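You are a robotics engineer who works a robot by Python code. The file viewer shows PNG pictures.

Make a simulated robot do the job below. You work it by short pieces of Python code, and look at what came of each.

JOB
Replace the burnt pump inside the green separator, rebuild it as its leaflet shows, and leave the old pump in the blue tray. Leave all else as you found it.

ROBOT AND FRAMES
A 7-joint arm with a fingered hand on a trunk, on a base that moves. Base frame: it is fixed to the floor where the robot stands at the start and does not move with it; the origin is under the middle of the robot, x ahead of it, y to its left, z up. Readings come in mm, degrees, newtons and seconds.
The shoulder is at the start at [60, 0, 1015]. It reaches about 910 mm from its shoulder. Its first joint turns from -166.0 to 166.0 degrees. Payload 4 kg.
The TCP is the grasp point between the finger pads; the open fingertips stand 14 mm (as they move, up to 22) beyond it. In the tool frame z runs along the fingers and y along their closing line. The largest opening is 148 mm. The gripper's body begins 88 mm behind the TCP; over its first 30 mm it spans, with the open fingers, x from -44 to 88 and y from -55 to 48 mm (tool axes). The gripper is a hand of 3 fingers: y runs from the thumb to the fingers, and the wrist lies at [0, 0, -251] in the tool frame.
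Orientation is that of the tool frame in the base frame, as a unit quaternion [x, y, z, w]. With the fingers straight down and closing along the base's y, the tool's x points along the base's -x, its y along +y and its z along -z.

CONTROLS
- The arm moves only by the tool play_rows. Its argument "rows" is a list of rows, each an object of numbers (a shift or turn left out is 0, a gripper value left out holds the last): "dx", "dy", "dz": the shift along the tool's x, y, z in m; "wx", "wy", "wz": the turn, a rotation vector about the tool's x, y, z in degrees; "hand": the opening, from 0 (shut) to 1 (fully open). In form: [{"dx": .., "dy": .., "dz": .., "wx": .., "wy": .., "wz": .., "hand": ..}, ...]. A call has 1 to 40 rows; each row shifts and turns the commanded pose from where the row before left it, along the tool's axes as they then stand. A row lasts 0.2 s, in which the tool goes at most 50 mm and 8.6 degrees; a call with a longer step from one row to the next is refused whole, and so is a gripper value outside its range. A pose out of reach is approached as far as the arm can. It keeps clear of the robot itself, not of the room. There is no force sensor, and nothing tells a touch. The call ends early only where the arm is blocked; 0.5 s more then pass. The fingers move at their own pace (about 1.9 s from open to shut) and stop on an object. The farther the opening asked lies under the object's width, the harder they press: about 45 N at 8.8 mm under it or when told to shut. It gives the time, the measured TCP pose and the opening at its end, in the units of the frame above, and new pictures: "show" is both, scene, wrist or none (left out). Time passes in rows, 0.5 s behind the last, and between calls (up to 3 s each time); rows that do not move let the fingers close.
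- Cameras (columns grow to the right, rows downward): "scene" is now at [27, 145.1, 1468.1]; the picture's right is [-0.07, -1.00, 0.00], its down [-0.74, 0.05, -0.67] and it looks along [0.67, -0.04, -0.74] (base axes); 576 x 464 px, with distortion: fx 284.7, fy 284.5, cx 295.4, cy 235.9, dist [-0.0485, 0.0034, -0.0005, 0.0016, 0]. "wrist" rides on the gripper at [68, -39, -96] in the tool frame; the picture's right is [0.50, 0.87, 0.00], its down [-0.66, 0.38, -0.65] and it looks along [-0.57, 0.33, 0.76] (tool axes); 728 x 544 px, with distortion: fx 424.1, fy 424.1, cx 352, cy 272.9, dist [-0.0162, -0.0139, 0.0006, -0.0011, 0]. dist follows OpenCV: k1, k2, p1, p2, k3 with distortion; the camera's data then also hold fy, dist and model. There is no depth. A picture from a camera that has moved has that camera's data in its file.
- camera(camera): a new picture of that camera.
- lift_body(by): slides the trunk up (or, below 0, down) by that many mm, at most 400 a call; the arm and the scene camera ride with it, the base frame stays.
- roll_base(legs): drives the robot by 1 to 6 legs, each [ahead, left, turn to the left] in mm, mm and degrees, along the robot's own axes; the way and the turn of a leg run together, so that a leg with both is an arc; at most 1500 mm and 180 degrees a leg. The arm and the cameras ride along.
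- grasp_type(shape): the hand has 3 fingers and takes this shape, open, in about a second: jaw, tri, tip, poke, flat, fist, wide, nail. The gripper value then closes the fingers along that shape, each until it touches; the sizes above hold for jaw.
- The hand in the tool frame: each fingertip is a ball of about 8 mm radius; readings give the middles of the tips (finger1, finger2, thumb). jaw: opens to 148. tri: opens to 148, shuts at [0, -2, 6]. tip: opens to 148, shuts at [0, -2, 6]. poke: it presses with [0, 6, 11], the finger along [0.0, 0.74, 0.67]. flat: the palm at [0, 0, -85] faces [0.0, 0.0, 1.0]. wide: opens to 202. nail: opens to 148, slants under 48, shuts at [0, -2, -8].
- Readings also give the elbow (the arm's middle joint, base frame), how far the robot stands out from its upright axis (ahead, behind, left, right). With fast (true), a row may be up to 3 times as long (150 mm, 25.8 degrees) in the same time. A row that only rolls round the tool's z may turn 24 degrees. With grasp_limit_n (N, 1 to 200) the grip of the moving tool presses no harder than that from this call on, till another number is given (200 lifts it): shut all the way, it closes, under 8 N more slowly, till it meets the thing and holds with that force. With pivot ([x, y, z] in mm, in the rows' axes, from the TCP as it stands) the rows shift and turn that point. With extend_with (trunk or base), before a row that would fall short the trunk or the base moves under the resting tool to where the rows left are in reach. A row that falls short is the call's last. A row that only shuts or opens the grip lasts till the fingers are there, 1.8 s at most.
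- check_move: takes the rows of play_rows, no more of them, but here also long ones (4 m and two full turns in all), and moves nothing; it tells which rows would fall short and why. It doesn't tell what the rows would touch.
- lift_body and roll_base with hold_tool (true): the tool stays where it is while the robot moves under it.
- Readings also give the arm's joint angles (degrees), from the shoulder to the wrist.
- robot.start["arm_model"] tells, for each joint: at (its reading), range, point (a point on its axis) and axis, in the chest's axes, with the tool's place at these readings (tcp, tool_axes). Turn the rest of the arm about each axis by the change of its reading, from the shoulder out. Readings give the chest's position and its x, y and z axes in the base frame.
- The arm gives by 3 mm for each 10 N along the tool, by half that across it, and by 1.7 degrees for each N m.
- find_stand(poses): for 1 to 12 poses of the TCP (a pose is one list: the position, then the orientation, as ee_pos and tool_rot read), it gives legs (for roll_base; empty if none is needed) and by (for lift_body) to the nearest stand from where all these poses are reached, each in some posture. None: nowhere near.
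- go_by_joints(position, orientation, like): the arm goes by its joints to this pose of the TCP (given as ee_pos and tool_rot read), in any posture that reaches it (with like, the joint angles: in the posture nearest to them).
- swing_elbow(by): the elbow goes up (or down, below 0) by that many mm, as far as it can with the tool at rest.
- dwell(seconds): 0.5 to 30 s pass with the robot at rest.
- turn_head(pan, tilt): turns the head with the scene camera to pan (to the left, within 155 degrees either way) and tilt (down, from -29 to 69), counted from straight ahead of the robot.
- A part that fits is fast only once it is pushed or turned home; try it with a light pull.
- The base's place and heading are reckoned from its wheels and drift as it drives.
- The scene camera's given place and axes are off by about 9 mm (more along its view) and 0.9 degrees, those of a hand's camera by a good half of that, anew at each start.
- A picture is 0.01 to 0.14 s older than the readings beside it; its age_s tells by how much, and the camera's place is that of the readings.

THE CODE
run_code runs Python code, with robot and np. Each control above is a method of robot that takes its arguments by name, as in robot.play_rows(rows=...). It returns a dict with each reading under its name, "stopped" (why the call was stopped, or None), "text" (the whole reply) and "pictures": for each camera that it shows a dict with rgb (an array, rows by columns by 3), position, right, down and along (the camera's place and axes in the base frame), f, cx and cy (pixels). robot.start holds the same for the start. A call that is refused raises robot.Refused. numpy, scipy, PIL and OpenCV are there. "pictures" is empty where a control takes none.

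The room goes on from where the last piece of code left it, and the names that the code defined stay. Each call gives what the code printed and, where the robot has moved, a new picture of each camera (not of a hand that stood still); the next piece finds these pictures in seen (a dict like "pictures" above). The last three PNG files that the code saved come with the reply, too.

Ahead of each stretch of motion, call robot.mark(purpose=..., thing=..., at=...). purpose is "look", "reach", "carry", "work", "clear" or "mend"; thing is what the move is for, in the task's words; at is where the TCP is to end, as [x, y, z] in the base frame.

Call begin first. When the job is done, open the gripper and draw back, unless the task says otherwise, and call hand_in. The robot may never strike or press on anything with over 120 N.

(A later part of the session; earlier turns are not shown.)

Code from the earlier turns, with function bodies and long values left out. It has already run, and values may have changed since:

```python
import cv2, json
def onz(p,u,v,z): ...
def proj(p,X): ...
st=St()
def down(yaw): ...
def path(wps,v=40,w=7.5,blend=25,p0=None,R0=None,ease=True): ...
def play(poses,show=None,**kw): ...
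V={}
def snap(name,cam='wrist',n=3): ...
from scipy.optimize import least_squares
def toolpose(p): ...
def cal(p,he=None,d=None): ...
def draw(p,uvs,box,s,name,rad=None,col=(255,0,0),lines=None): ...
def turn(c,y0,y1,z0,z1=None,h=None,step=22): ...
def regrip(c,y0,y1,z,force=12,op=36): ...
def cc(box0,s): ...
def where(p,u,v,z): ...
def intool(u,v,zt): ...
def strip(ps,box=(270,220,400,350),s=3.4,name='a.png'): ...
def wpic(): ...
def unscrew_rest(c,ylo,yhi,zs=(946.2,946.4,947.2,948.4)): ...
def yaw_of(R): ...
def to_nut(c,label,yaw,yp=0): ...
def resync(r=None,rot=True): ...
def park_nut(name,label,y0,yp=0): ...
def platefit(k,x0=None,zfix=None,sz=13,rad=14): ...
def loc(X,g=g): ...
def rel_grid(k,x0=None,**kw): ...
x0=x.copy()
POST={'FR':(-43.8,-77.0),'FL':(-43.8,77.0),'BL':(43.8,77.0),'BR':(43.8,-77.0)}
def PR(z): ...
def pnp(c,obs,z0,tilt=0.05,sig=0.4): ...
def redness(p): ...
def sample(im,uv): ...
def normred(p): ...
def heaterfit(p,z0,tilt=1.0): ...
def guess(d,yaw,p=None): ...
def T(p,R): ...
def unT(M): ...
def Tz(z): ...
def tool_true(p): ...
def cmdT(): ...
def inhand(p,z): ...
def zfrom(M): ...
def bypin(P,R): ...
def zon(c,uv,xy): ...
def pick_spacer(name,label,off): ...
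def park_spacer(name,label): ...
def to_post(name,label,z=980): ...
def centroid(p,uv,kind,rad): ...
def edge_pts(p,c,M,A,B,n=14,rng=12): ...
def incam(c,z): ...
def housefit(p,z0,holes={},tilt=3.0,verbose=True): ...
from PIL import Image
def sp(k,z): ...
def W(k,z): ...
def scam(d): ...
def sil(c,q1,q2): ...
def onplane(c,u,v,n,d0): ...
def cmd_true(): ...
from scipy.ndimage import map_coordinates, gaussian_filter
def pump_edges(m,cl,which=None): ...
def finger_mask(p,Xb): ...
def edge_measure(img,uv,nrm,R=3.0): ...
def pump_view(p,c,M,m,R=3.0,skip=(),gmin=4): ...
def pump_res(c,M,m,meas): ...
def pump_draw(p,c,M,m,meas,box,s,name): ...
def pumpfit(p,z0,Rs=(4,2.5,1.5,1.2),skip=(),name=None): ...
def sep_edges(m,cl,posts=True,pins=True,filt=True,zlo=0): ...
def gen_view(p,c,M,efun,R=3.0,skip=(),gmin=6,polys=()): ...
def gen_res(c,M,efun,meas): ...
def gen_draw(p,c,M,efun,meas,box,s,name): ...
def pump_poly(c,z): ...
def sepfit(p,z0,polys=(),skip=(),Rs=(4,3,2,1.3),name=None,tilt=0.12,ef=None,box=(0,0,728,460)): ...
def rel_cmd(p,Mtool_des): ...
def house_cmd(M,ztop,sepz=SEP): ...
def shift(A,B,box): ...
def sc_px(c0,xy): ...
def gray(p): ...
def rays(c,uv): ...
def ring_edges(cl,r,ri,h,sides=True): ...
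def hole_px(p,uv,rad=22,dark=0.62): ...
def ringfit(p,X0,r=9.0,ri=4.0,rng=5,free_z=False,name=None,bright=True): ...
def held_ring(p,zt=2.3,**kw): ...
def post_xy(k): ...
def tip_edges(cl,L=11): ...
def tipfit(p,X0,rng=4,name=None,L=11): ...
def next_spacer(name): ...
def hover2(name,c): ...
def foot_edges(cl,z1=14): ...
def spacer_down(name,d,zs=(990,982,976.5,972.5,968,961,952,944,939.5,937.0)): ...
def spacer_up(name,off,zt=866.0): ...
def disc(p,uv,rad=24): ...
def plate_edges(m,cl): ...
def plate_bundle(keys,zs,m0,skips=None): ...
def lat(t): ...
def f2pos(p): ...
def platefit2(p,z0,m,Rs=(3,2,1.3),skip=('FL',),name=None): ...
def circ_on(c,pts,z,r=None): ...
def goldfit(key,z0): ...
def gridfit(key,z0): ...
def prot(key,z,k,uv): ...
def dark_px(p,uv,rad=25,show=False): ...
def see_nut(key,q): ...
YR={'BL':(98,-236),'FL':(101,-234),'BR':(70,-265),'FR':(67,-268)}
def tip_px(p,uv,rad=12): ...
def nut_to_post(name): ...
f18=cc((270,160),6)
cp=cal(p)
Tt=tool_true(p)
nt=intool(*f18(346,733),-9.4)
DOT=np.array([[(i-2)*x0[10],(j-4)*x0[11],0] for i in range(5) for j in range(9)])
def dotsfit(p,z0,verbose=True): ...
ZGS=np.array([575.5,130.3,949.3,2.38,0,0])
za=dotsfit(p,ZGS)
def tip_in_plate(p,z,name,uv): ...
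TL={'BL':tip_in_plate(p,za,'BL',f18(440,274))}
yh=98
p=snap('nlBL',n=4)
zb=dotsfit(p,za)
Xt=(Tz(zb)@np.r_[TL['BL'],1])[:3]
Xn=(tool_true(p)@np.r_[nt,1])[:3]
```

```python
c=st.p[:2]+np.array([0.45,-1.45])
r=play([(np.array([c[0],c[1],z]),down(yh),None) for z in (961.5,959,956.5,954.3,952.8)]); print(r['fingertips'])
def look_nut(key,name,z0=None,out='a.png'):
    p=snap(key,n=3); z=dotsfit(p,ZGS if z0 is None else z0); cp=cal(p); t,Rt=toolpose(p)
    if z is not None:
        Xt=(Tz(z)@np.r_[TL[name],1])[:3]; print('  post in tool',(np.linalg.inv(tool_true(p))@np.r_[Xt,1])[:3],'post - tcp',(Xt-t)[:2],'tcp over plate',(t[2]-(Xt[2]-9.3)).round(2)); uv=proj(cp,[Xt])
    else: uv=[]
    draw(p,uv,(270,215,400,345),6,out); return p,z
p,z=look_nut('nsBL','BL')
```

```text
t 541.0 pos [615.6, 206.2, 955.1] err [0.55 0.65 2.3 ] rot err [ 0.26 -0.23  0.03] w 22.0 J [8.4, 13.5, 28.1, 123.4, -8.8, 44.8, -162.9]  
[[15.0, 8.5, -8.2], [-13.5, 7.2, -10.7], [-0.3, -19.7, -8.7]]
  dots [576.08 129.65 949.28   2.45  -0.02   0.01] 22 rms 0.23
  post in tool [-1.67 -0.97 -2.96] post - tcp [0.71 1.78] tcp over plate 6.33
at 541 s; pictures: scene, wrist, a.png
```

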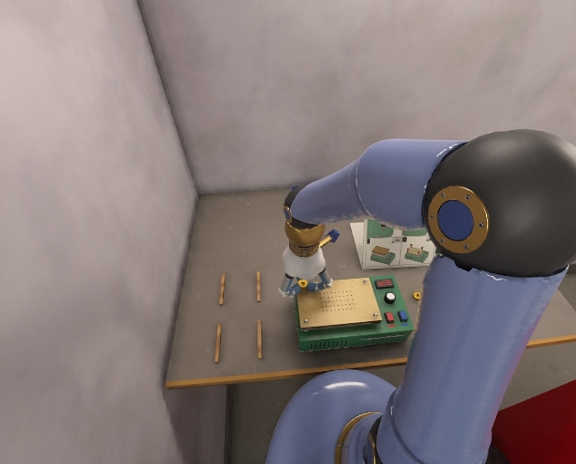

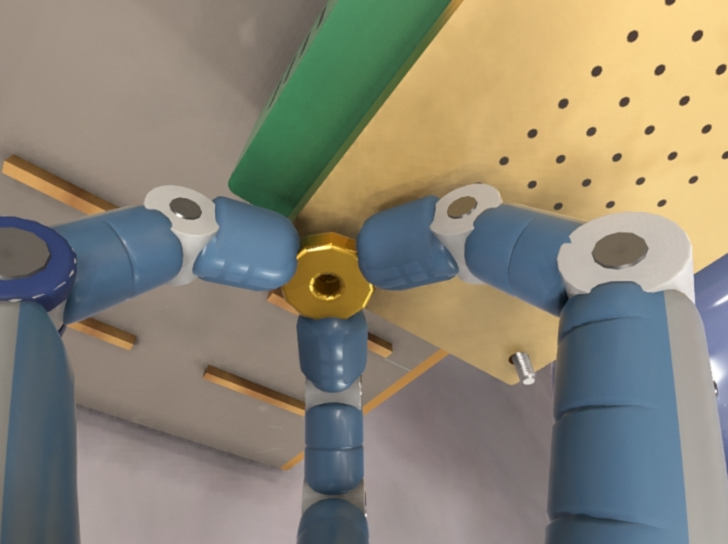

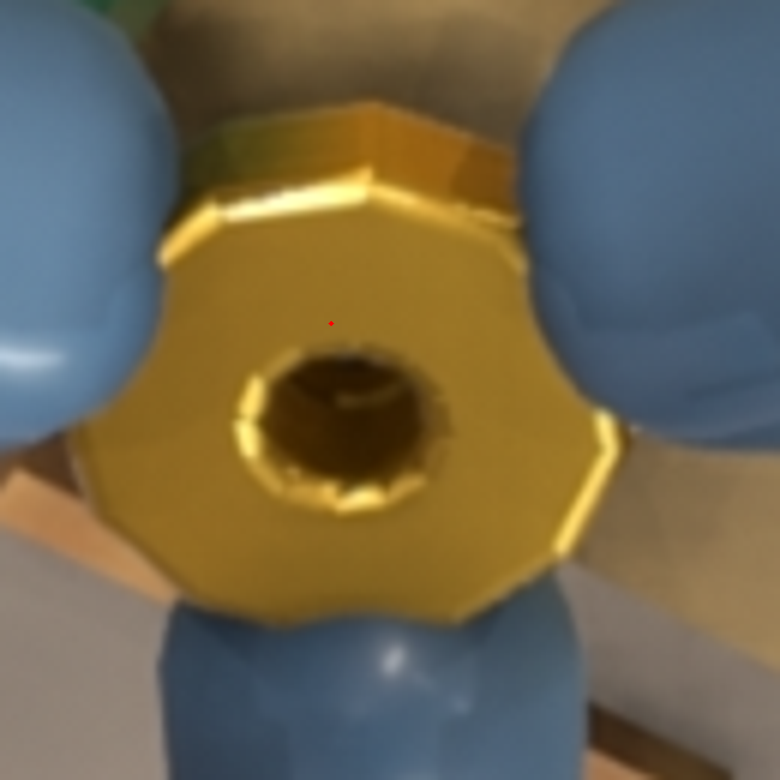

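```python
c=st.p[:2]+np.array([0.2,0.9])
r=play([(np.array([st.p[0],st.p[1],955.5]),down(yh),None),(np.array([c[0],c[1],956.2]),down(yh),None)]); print(r['fingertips'])
p,z=look_nut('ns2BL','BL')
```

```text
t 541.9 pos [615.4, 206.7, 955.1] err [ 0.15  0.25 -1.1 ] rot err [0.24 0.1  0.11] w 21.3 J [8.3, 13.5, 28.1, 123.3, -8.8, 45.0, -162.7]  
[[15.0, 8.5, -8.2], [-15.2, 7.0, -9.7], [-0.3, -19.7, -8.7]]
  dots [576.63 129.76 948.7    2.38   0.05   0.14] 22 rms 1.01
  post in tool [-0.64 -0.84 -2.87] post - tcp [0.75 0.74] tcp over plate 6.42
at 542 s; pictures: scene, wrist, a.png
```

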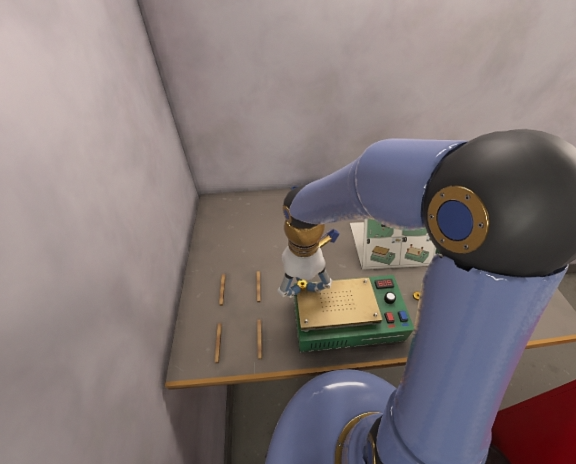

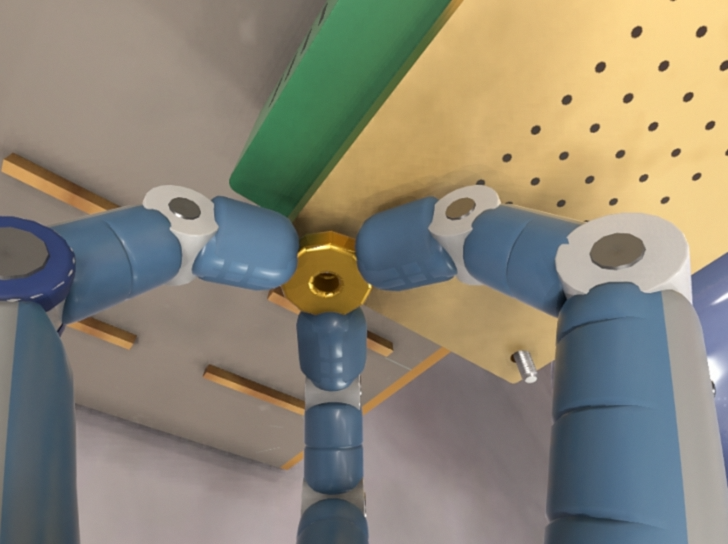

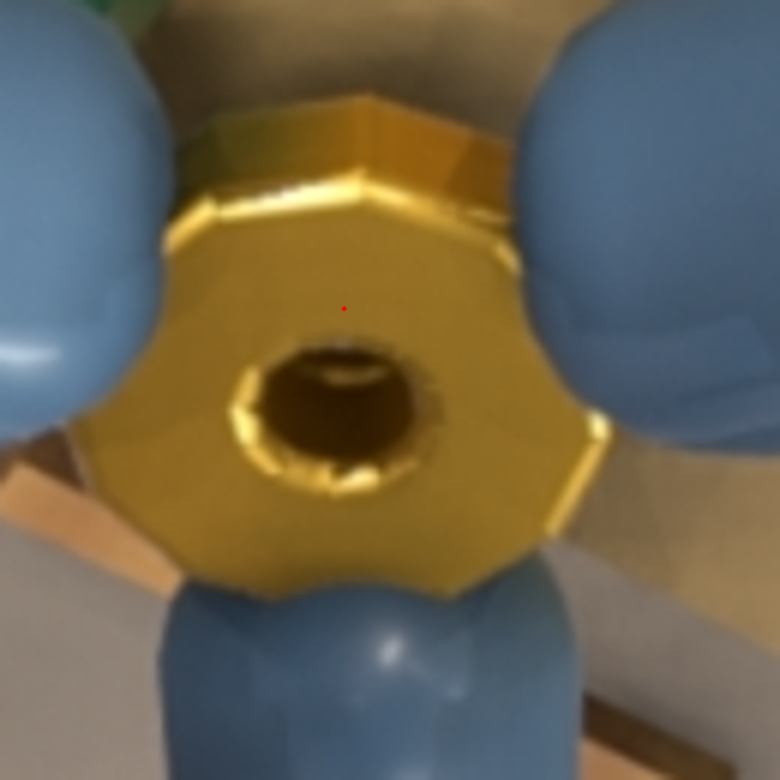

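```python
r=play([(np.array([c[0],c[1],z]),down(yh),None) for z in (954.5,953.0)]); print(r['fingertips'])
p,z=look_nut('ns3BL','BL')
```

```text
t 542.7 pos [614.3, 207.3, 952.2] err [-0.95  0.85 -0.8 ] rot err [0.08 0.09 0.11] w 21.1 J [8.1, 13.9, 28.0, 123.4, -9.0, 44.6, -162.4]  
[[15.0, 8.5, -8.2], [-15.5, 6.9, -9.1], [-0.3, -19.7, -8.7]]
  dots [577.26 130.08 948.93   2.42  -0.06   0.04] 21 rms 3.44
  post in tool [-0.18 -0.73 -5.63] post - tcp [0.7  0.28] tcp over plate 3.67
at 543 s; pictures: scene, wrist, a.png
```

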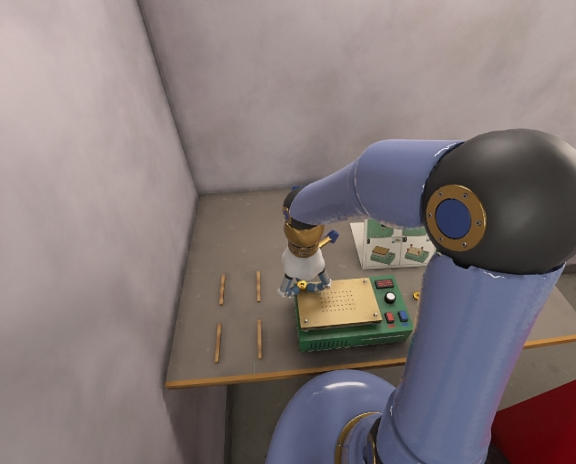

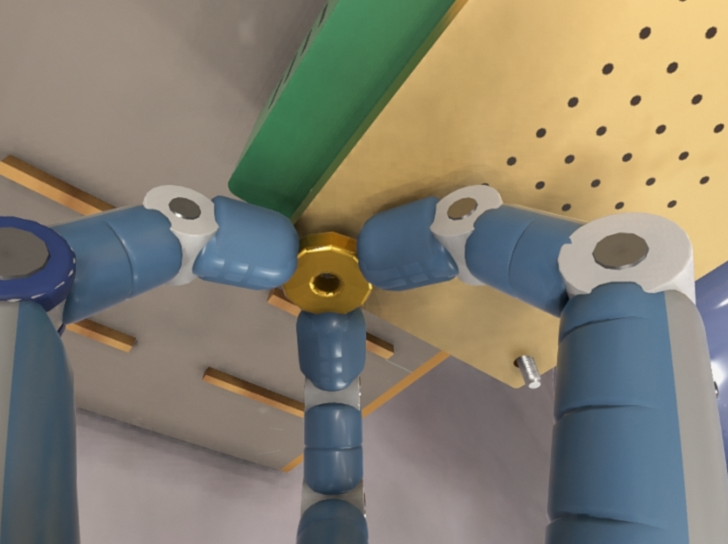

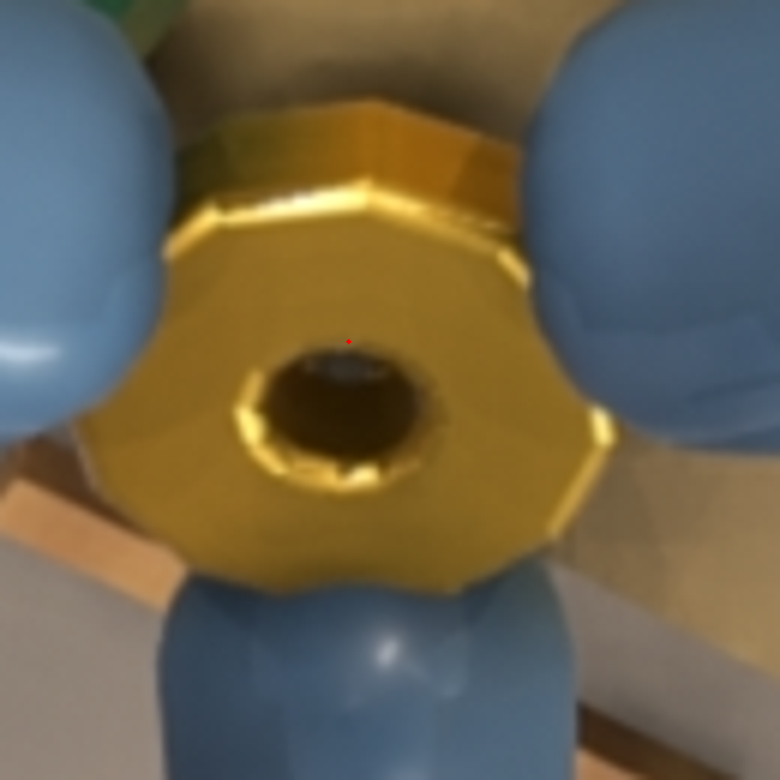

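```python
c=c+np.array([0.6,0.25]); yh,yl=YR['BL']; yh=98; yl=-232
robot.mark(purpose='work',thing='nut (screw on)',at=[c[0],c[1],949])
r=play(turn(c,yh,yl,951.6,951.0,step=23)); print(r['fingertips'],r['text'].split('joints allow')[1].split('\n')[0])
p,z=look_nut('nt1BL','BL')
```

```text
t 546.2 pos [615.6, 206.7, 950.6] err [-0.25 -0.   -0.4 ] rot err [-0.21  0.1   0.3 ] w 20.7 J [-36.7, 13.8, -21.6, 123.3, 7.0, 44.2, 152.6]  
[[15.0, 8.5, -8.2], [-15.9, 7.9, -8.6], [-0.2, -17.9, -10.0]]  a turn about the tool's z of: [20.0, -360.0]
  dots [576.98 129.87 948.15   2.31   0.01  -0.01] 3 rms 0.22
  post in tool [-0.09 -1.1  -8.36] post - tcp [0.82 0.77] tcp over plate 0.94
at 546 s; pictures: scene, wrist, a.png
```

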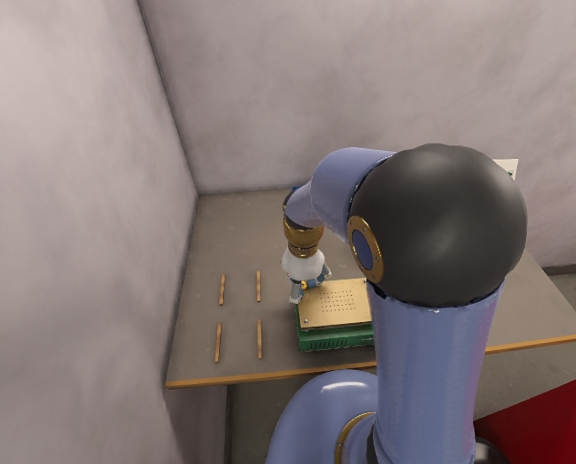

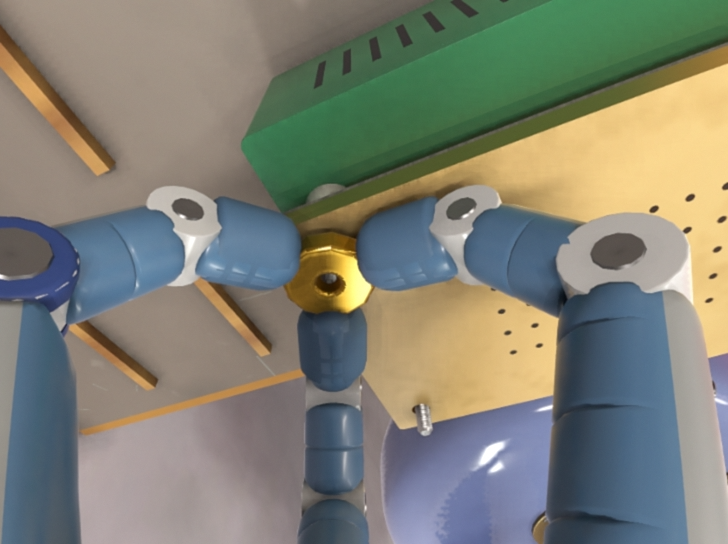

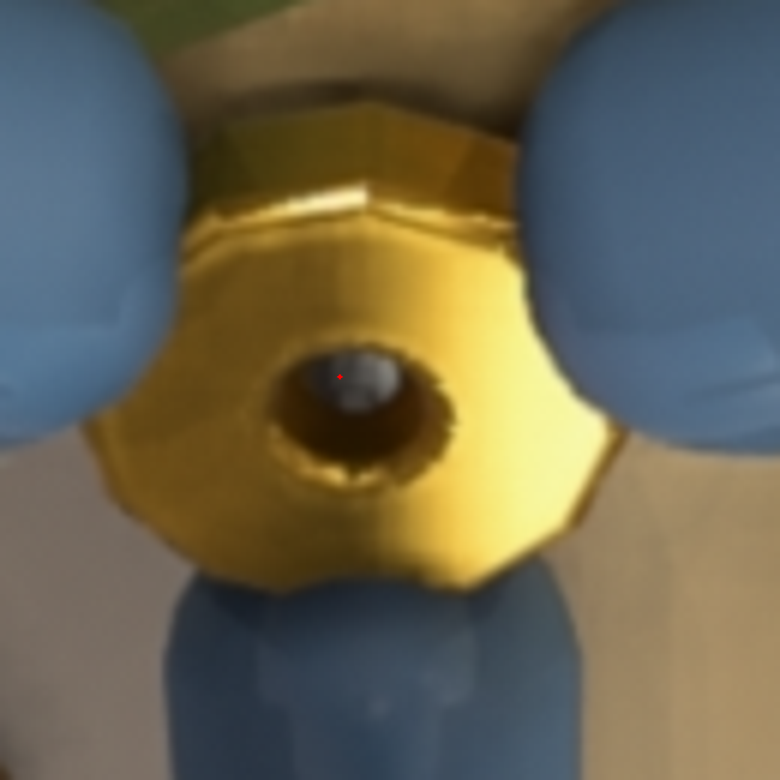

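```python
robot.mark(purpose='work',thing='nut (screw on)',at=[c[0],c[1],950.0])
r=regrip(c,yl,yh,950.6)
p1=snap('nt1bBL')
r=play(turn(c,yh,yl,950.6,949.8,step=23)); print(r['fingertips'])
p2=snap('nt2BL')
strip([V['nt1BL'],p1,p2])
```

```text
t 551.6 pos [615.2, 207.4, 950.3] err [-0.65  0.7  -0.3 ] rot err [-0.26  0.23  0.19] w 37.1 J [10.6, 14.9, 31.2, 123.3, -11.1, 44.7, -160.3]  
t 552.9 pos [615.0, 207.4, 950.1] err [-0.85  0.7  -0.5 ] rot err [-0.26  0.23  0.19] w 22.1 J [10.6, 14.9, 31.2, 123.4, -11.1, 44.7, -160.3]  
  tips [[15.4, 9.1, -8.6], [-14.4, 7.7, -9.1], [0.1, -19.9, -9.2]]
t 556.5 pos [615.8, 207.1, 950.5] err [-0.05  0.4   0.7 ] rot err [ 0.1  -0.05 -0.05] w 19.7 J [-34.7, 13.7, -19.6, 123.5, 6.8, 43.8, 152.9]  
[[13.8, 8.9, -8.6], [-13.3, 8.4, -8.8], [-0.5, -18.1, -7.9]]
at 557 s; pictures: scene, wrist, a.png
```

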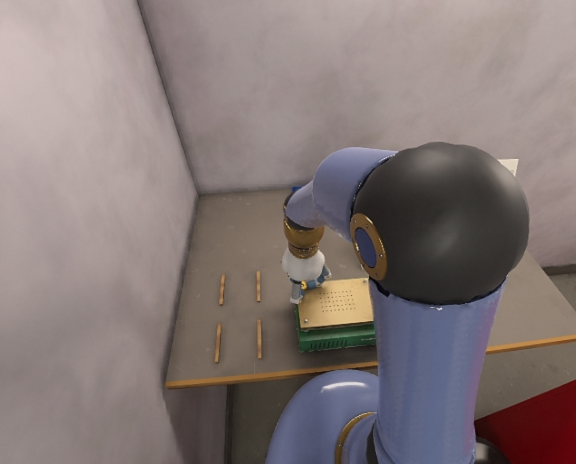

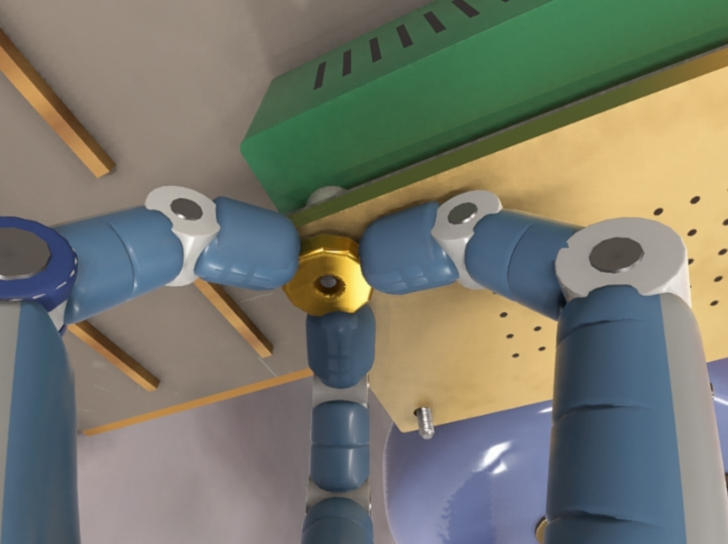

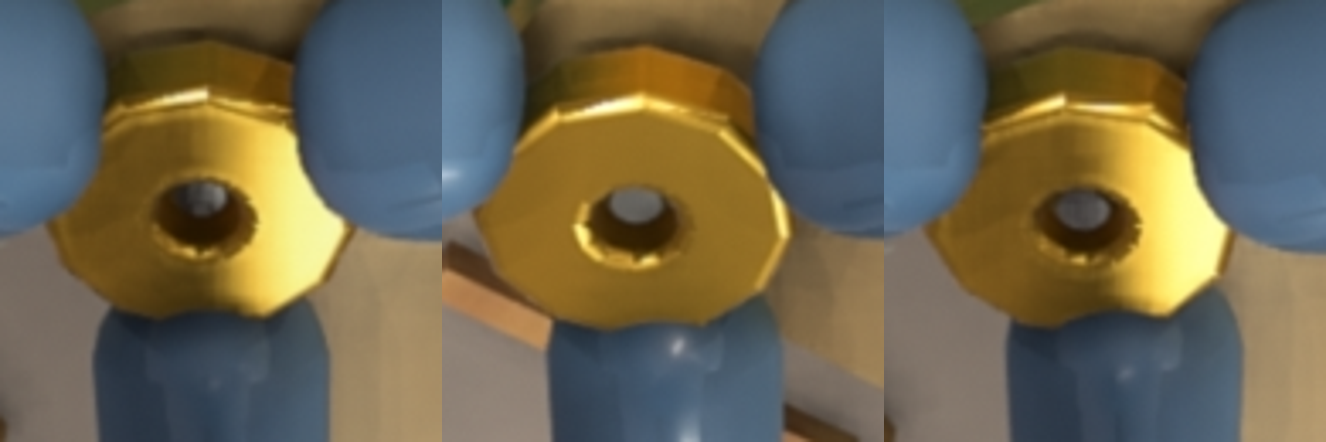

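```python
r=regrip(c,yl,yh,949.9)
p1=snap('nt2bBL')
r=play(turn(c,yh,yl,949.9,949.2,step=23)); print(r['fingertips'])
p2=snap('nt3BL')
strip([V['nt2BL'],p1,p2])
```

```text
t 561.4 pos [615.4, 207.6, 949.7] err [-0.45  0.9  -0.2 ] rot err [-0.08 -0.09  0.19] w 36.3 J [10.2, 14.6, 30.8, 123.6, -10.8, 44.3, -160.6]  
t 562.9 pos [615.5, 207.5, 949.2] err [-0.35  0.8  -0.7 ] rot err [-0.   -0.   -0.13] w 22.0 J [10.2, 14.7, 30.7, 123.6, -10.9, 44.2, -160.4]  
  tips [[14.7, 8.4, -9.2], [-14.1, 8.1, -8.7], [0.4, -19.5, -8.9]]
t 566.5 pos [615.2, 206.7, 947.2] err [-0.65 -0.   -2.  ] rot err [ 0.05 -0.15 -0.62] w 21.3 J [-35.2, 13.5, -19.9, 123.9, 6.7, 43.4, 153.4]  
[[12.9, 8.5, -10.1], [-13.9, 9.5, -9.2], [0.4, -19.5, -8.9]]
at 566 s; pictures: scene, wrist, a.png
```

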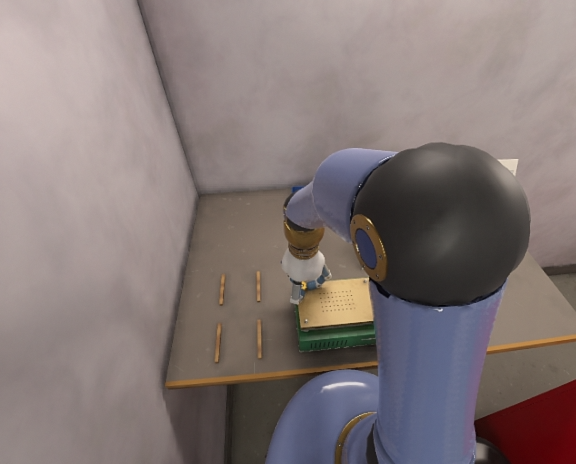

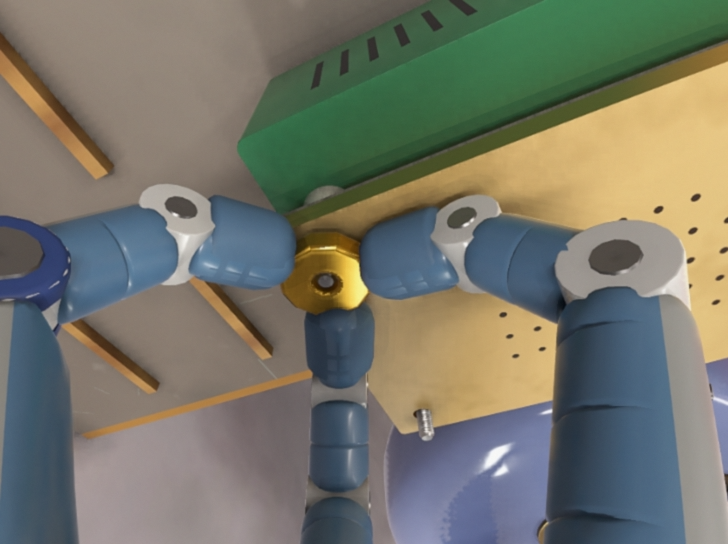

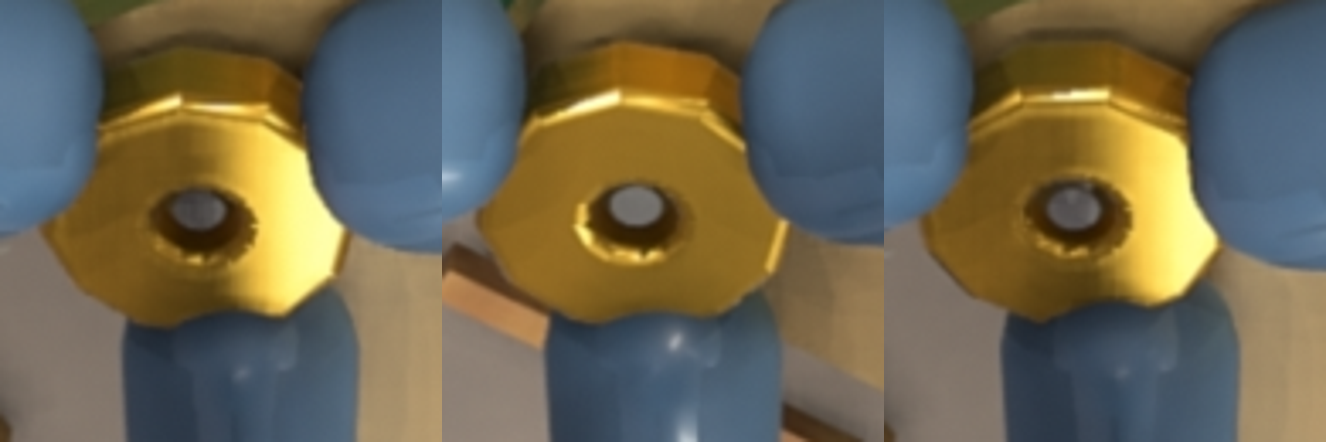

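```python
r=regrip(c,yl,yh,949.8)
p1=snap('nt3bBL')
r=play(turn(c,yh,yl,949.8,949.6,step=23)); print(r['fingertips'])
p2=snap('nt4BL')
strip([V['nt3BL'],p1,p2,V['b1']],s=3)
```

```text
t 571.3 pos [616.2, 208.4, 949.4] err [ 0.35  1.7  -0.4 ] rot err [-0.17  0.15  0.35] w 34.6 J [10.0, 14.9, 30.7, 123.3, -11.1, 44.5, -160.4]  
t 572.5 pos [616.0, 207.6, 948.8] err [ 0.15  0.9  -1.  ] rot err [-0.32 -0.02 -0.21] w 21.3 J [10.0, 14.9, 30.6, 123.4, -11.1, 44.4, -160.0]  
  tips [[14.4, 8.1, -9.0], [-13.8, 7.8, -8.8], [0.2, -19.1, -8.9]]
t 576.1 pos [616.5, 208.7, 947.0] err [ 0.65  2.   -2.6 ] rot err [ 0.    0.   -0.36] w 20.8 J [-35.2, 13.8, -20.1, 123.5, 7.1, 43.7, 153.1]  
[[14.8, 9.0, -8.6], [-14.1, 10.1, -8.6], [0.0, -18.5, -8.4]]
at 576 s; pictures: scene, wrist, a.png
```

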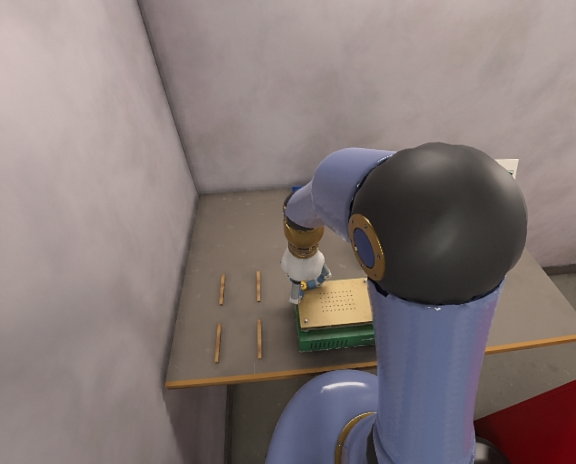

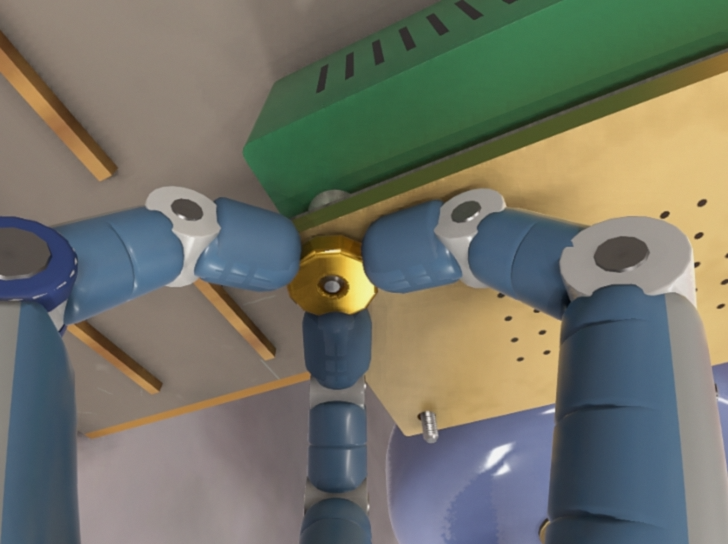

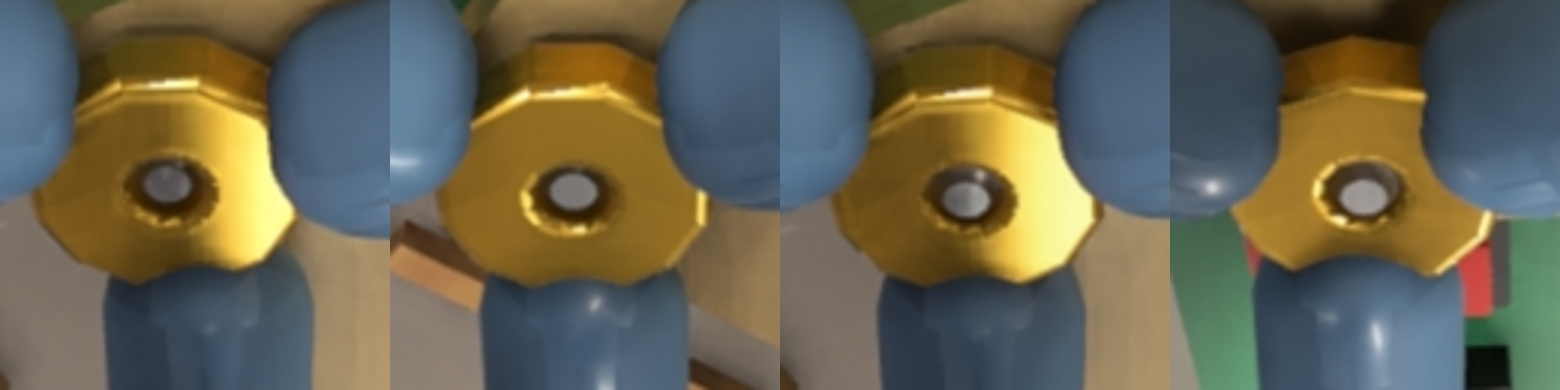

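```python
r=regrip(c,yl,yh,949.8)
p1=snap('nt4bBL')
r=play(turn(c,yh,yh-140,949.8,949.4,step=23)); print(r['fingertips'])
p2=snap('nt5BL'); z5=dotsfit(p2,ZGS)
strip([V['nt4BL'],p1,p2,V['b1']],s=3)
```

```text
t 581.1 pos [615.8, 207.4, 950.9] err [-0.05  0.7   1.1 ] rot err [-0.17  0.15 -0.05] w 35.6 J [12.0, 15.0, 32.7, 123.3, -11.6, 44.8, -159.8]  
t 582.6 pos [615.7, 207.5, 950.6] err [-0.15  0.8   0.8 ] rot err [-0.25  0.06 -0.13] w 20.8 J [12.0, 15.0, 32.7, 123.3, -11.6, 44.7, -159.7]  
  tips [[13.8, 8.5, -9.4], [-14.8, 9.3, -9.4], [0.0, -19.6, -9.1]]
t 584.6 pos [617.4, 207.5, 949.7] err [1.55 0.8  0.3 ] rot err [-0.11  0.04 -0.45] w 20.4 J [-8.4, 13.1, 9.9, 123.2, -3.4, 43.9, -27.0]  
[[13.8, 8.5, -9.4], [-14.8, 9.3, -9.4], [-0.3, -18.3, -9.0]]
  dots [577.89 130.31 948.85   2.38  -0.02  -0.02] 10 rms 0.24
at 585 s; pictures: scene, wrist, a.png
```

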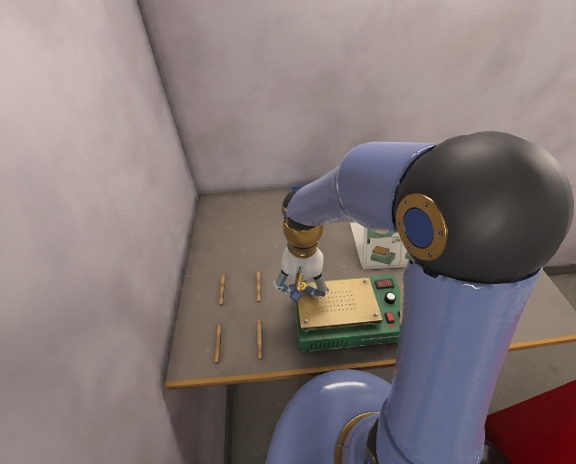

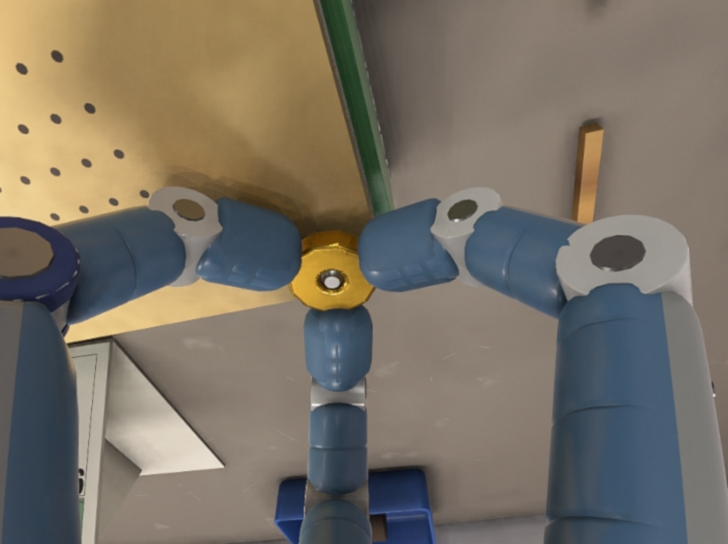

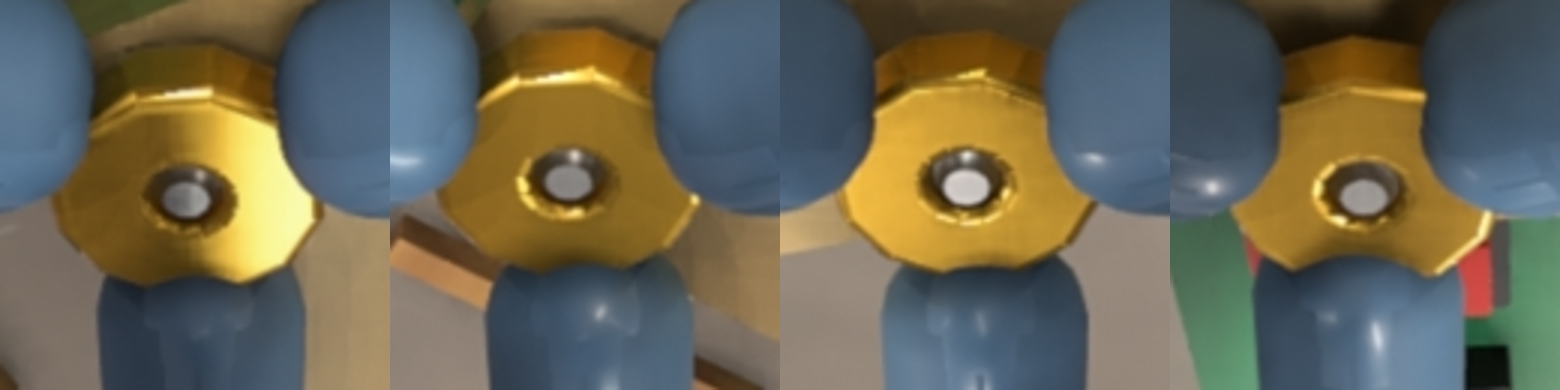

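```python
r=play(turn(c,yh-140,yh-185,949.4,949.3,step=15)); print(r['fingertips'])
p3=snap('nt6BL'); z6=dotsfit(p3,ZGS)
strip([V['nt4bBL'],V['nt5BL'],p3,V['b1']],s=3)
```

```text
t 585.7 pos [618.2, 206.3, 949.6] err [ 2.35 -0.4   0.3 ] rot err [-0.17  0.16 -0.41] w 20.5 J [-14.3, 13.0, 3.2, 123.2, -1.2, 43.9, 15.8]  
[[15.2, 8.3, -9.9], [-14.8, 9.3, -9.4], [-0.3, -18.3, -9.0]]
Traceback (most recent call last):
  File "code191", line 2, in <module>
    p3=snap('nt6BL'); z6=dotsfit(p3,ZGS)
                         ~~~~~~~^^^^^^^^
  File "code181", line 19, in dotsfit
    s=least_squares(lambda q:np.r_[((proj(c,W(q)[idx])-np.array(U))/0.15).ravel(),q[4:]/0.08,(q[2]-z0[2])/0.8,(q[3]-z0[3])/0.3],z,loss='soft_l1'); z=s.x
  File "code181", line 19, in <lambda>
    s=least_squares(lambda q:np.r_[((proj(c,W(q)[idx])-np.array(U))/0.15).ravel(),q[4:]/0.08,(q[2]-z0[2])/0.8,(q[3]-z0[3])/0.3],z,loss='soft_l1'); z=s.x
                                     ~~~~^^^^^^^^^^^^^
  File "code2", line 12, in proj
    uv,_=cv2.projectPoints(Xc,np.zeros(3),np.zeros(3),camK(p),np.array(p['dist'],float)); return uv[:,0,:]
                                                                                                 ~~^^^^^^^
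TypeError: 'NoneType' object is not subscriptable
at 586 s; pictures: scene, wrist
```

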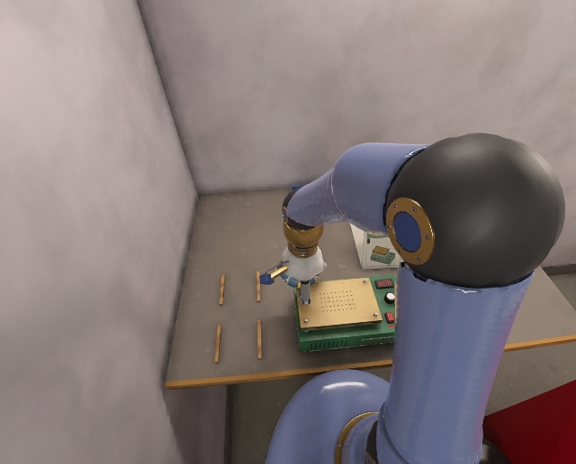

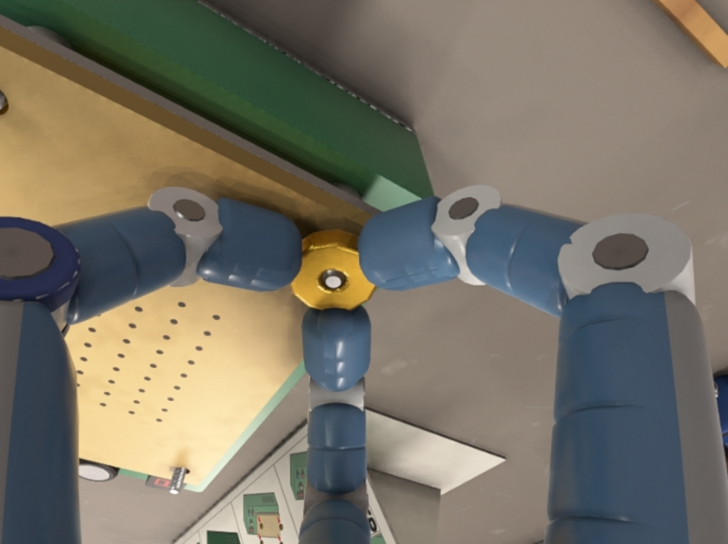

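```python
p3=V['nt6BL']
strip([V['nt4bBL'],V['nt5BL'],p3,V['b1']],s=3)
W=lambda z:DOT@Tz(z)[:3,:3].T+z[:3]
zz=np.r_[ZGS]; cp=cal(p3)
draw(p3,proj(cp,W(zz)),(0,250,300,520),4,'b.png')
print(ZGS, toolpose(p3)[0])
```

```text
[575.5  130.3  949.3    2.38   0.     0.  ] [616.89 207.69 950.25]
at 586 s; pictures: a.png, b.png
```

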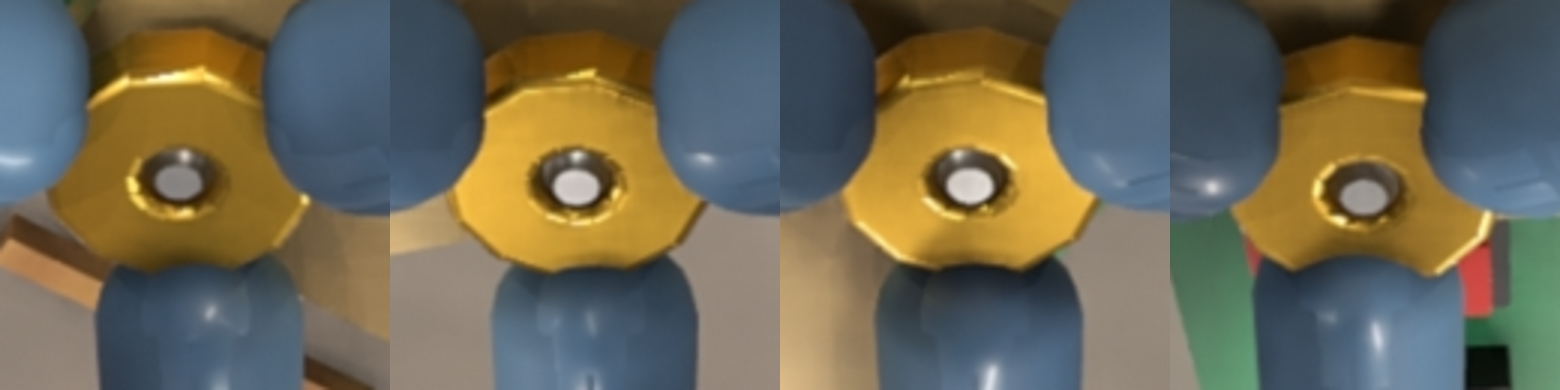

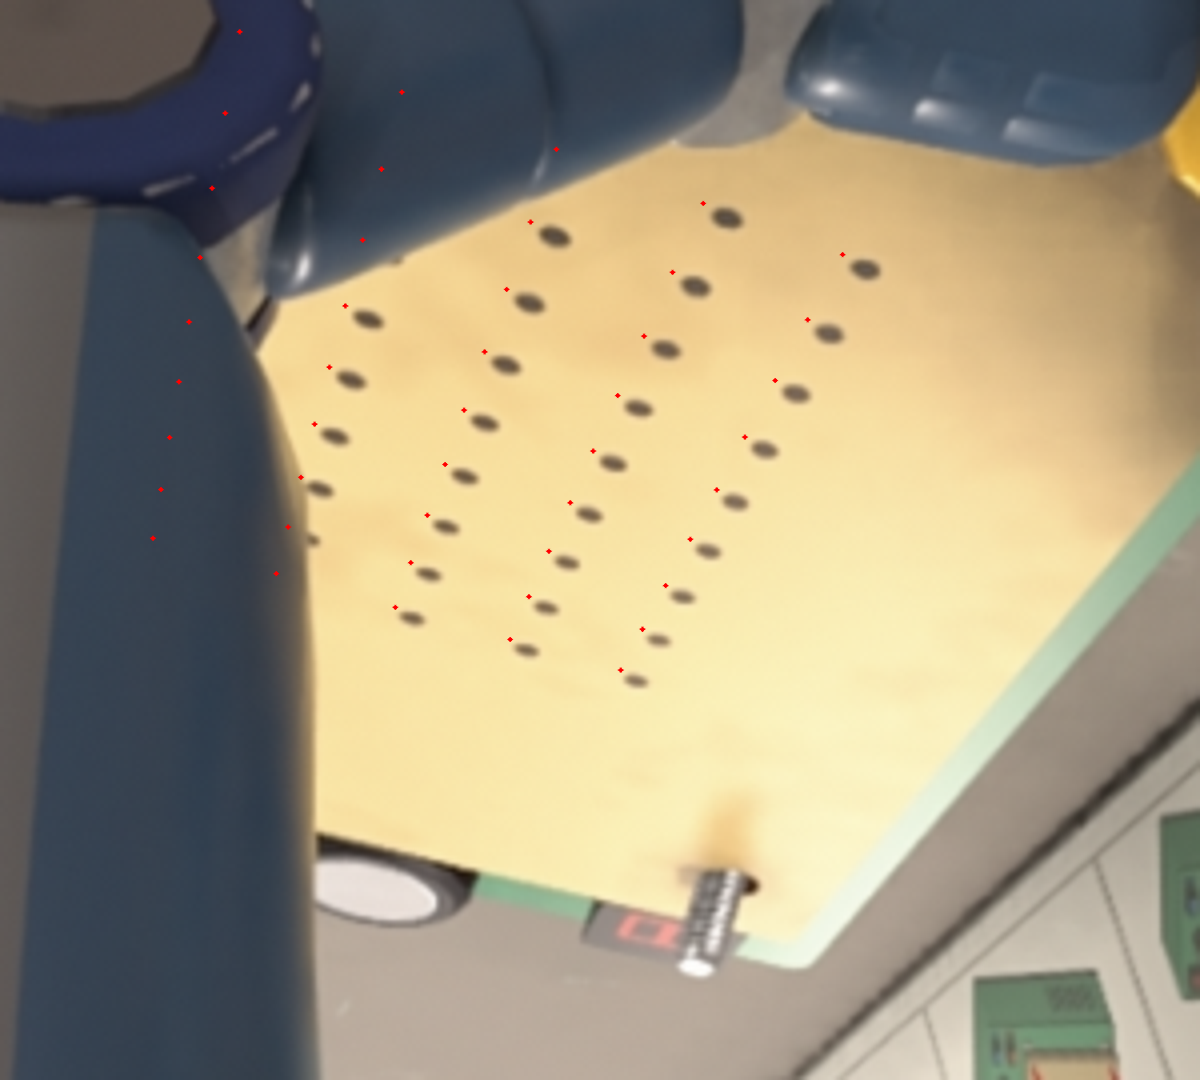

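```python
c=np.array([c[0]+0.5,c[1]])
r=play(turn(c,yh-185,yh-245,949.3,949.2,step=15)); print(r['fingertips'])
p4=snap('nt7BL')
try: z7=dotsfit(p4,z5)
except Exception as e: print('fit',e)
strip([V['nt5BL'],V['nt6BL'],p4,V['b1']],s=3)
```

```text
t 587.2 pos [618.1, 206.3, 949.8] err [ 1.75 -0.4   0.6 ] rot err [ 0.25 -0.04 -0.23] w 20.8 J [-22.2, 13.0, -5.6, 123.3, 2.0, 43.8, 72.6]  
[[16.8, 6.0, -8.8], [-13.6, 8.9, -8.5], [-0.3, -18.3, -9.0]]
  dots [578.62 129.33 948.42   2.31  -0.04   0.06] 14 rms 0.42
at 587 s; pictures: scene, wrist, a.png
```

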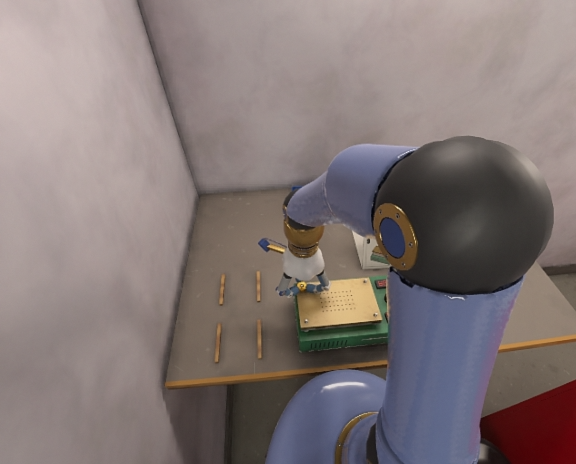

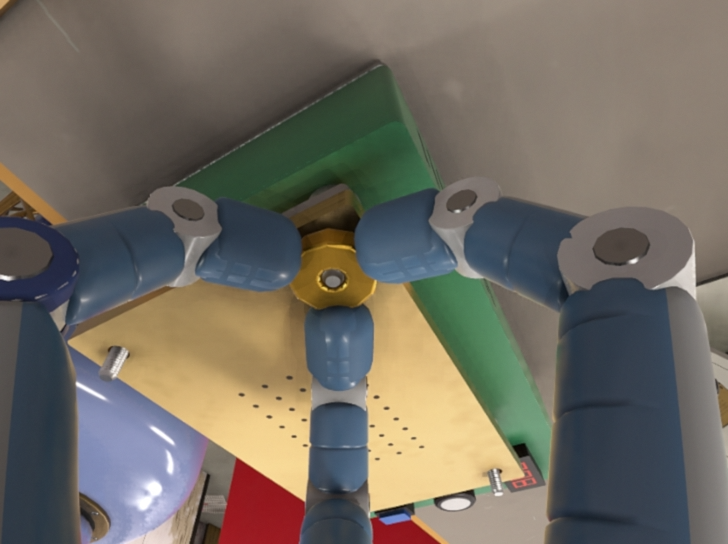

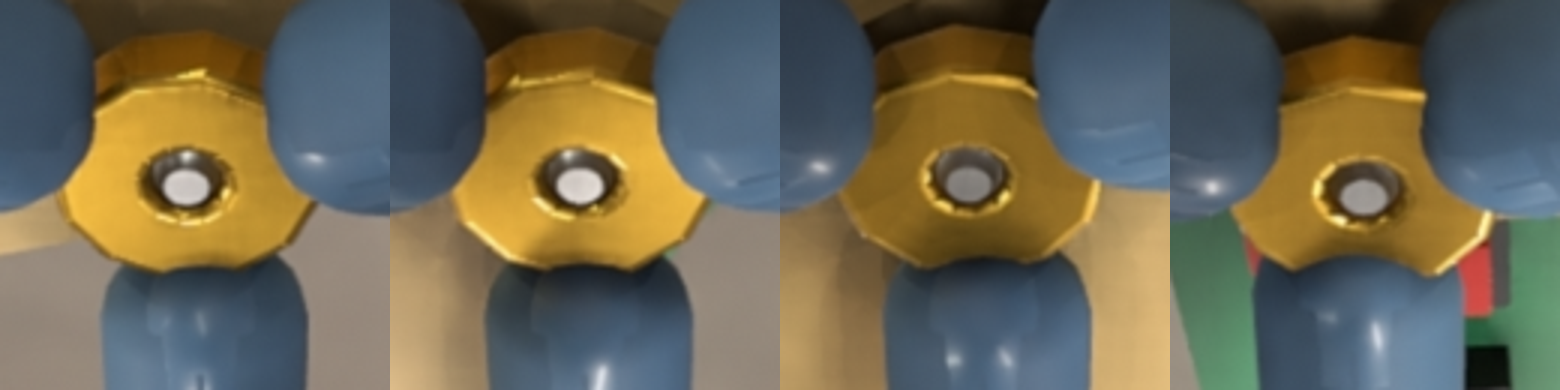

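```python
r=play(turn(c,yh-245,yh-283,949.3,949.3,step=11),grasp_limit_n=18); print(r['fingertips'])
p5=snap('nt8BL')
try: z8=dotsfit(p5,z7)
except Exception as e: print('fit',e)
strip([V['nt6BL'],V['nt7BL'],p5,V['b1']],s=3)
```

```text
t 588.4 pos [618.1, 206.3, 949.7] err [ 1.75 -0.4   0.4 ] rot err [-0.11  0.    0.19] w 20.3 J [-27.6, 13.1, -11.4, 123.3, 3.6, 43.8, 108.9]  
[[16.4, 5.7, -9.1], [-13.7, 10.4, -8.4], [-0.3, -18.3, -9.0]]
  few dots 2
at 588 s; pictures: scene, wrist, a.png
```

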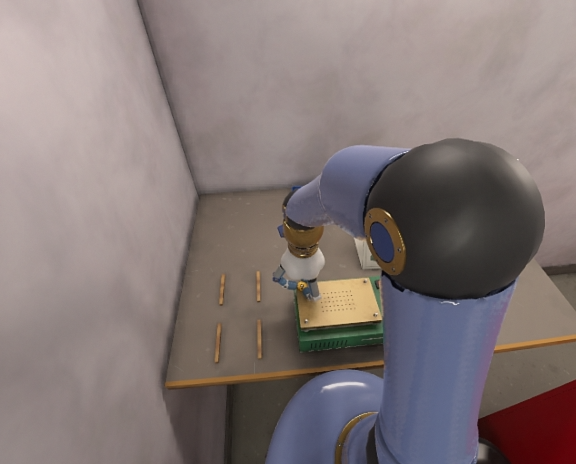

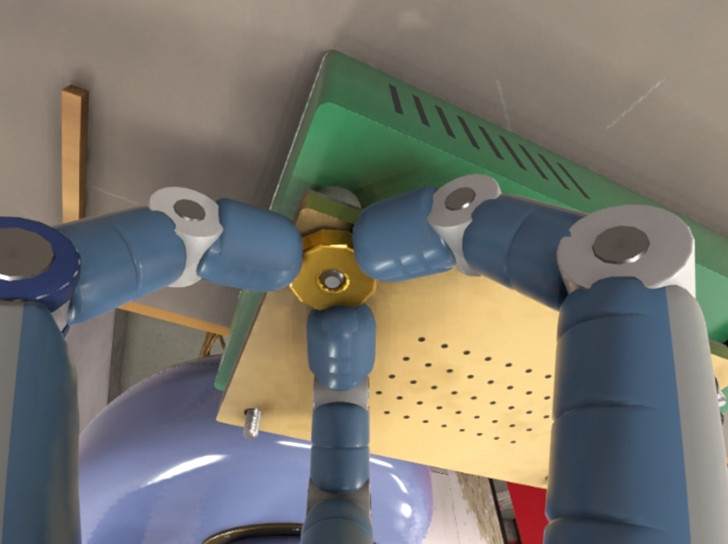

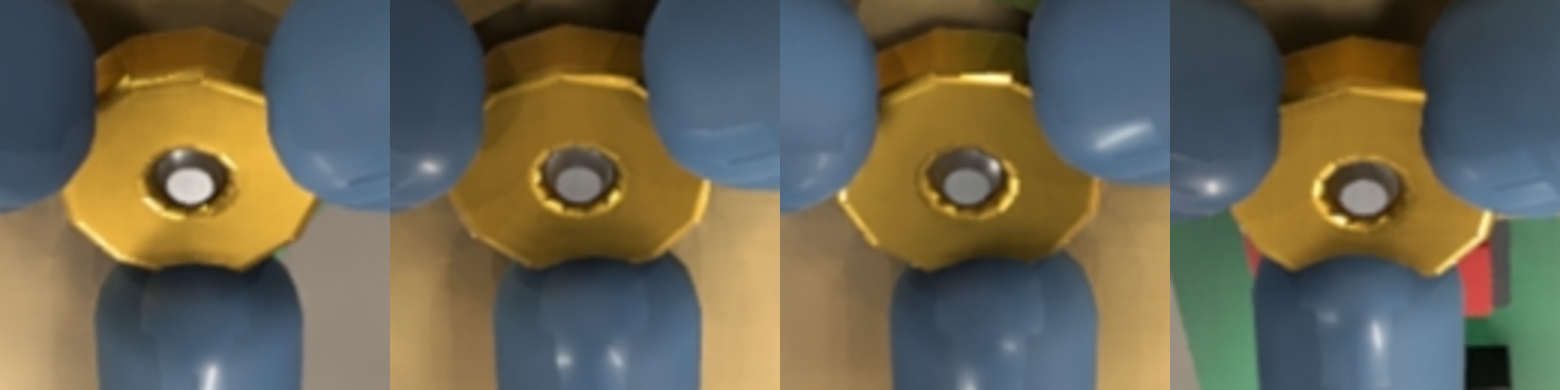

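```python
def nut_rect(p,zt=-9.0,S=14,half=16,hpx=None):
    cp=cal(p); t,Rt=toolpose(p); z=t[2]-zt
    X0=onz(cp,*(hpx if hpx is not None else (331,280)),z)
    g=np.arange(-half,half,1/S); A,B=np.meshgrid(g,g)
    P=np.c_[X0[0]-B.ravel(),X0[1]-A.ravel(),np.full(A.size,z)]
    uv=proj(cp,P).astype(np.float32).reshape(A.shape+(2,))
    return cv2.remap(p['rgb'].astype(np.uint8),uv[...,0],uv[...,1],cv2.INTER_CUBIC)
def nut_show(keys,name='a.png'):
    ims=[]
    for k in keys:
        im=nut_rect(V[k],S=12).copy(); n=im.shape[0]//2
        for a in range(0,360,30):
            d=np.array([np.cos(np.radians(a)),np.sin(np.radians(a))]); cv2.line(im,tuple((n+d*120).astype(int).tolist()),tuple((n+d*160).astype(int).tolist()),(255,0,0),1)
        ims.append(im)
    Image.fromarray(np.hstack(ims)).save(name)
nut_show(['nt5BL','nt6BL','nt7BL','nt8BL'])
```

```text
at 588 s; pictures: a.png
```

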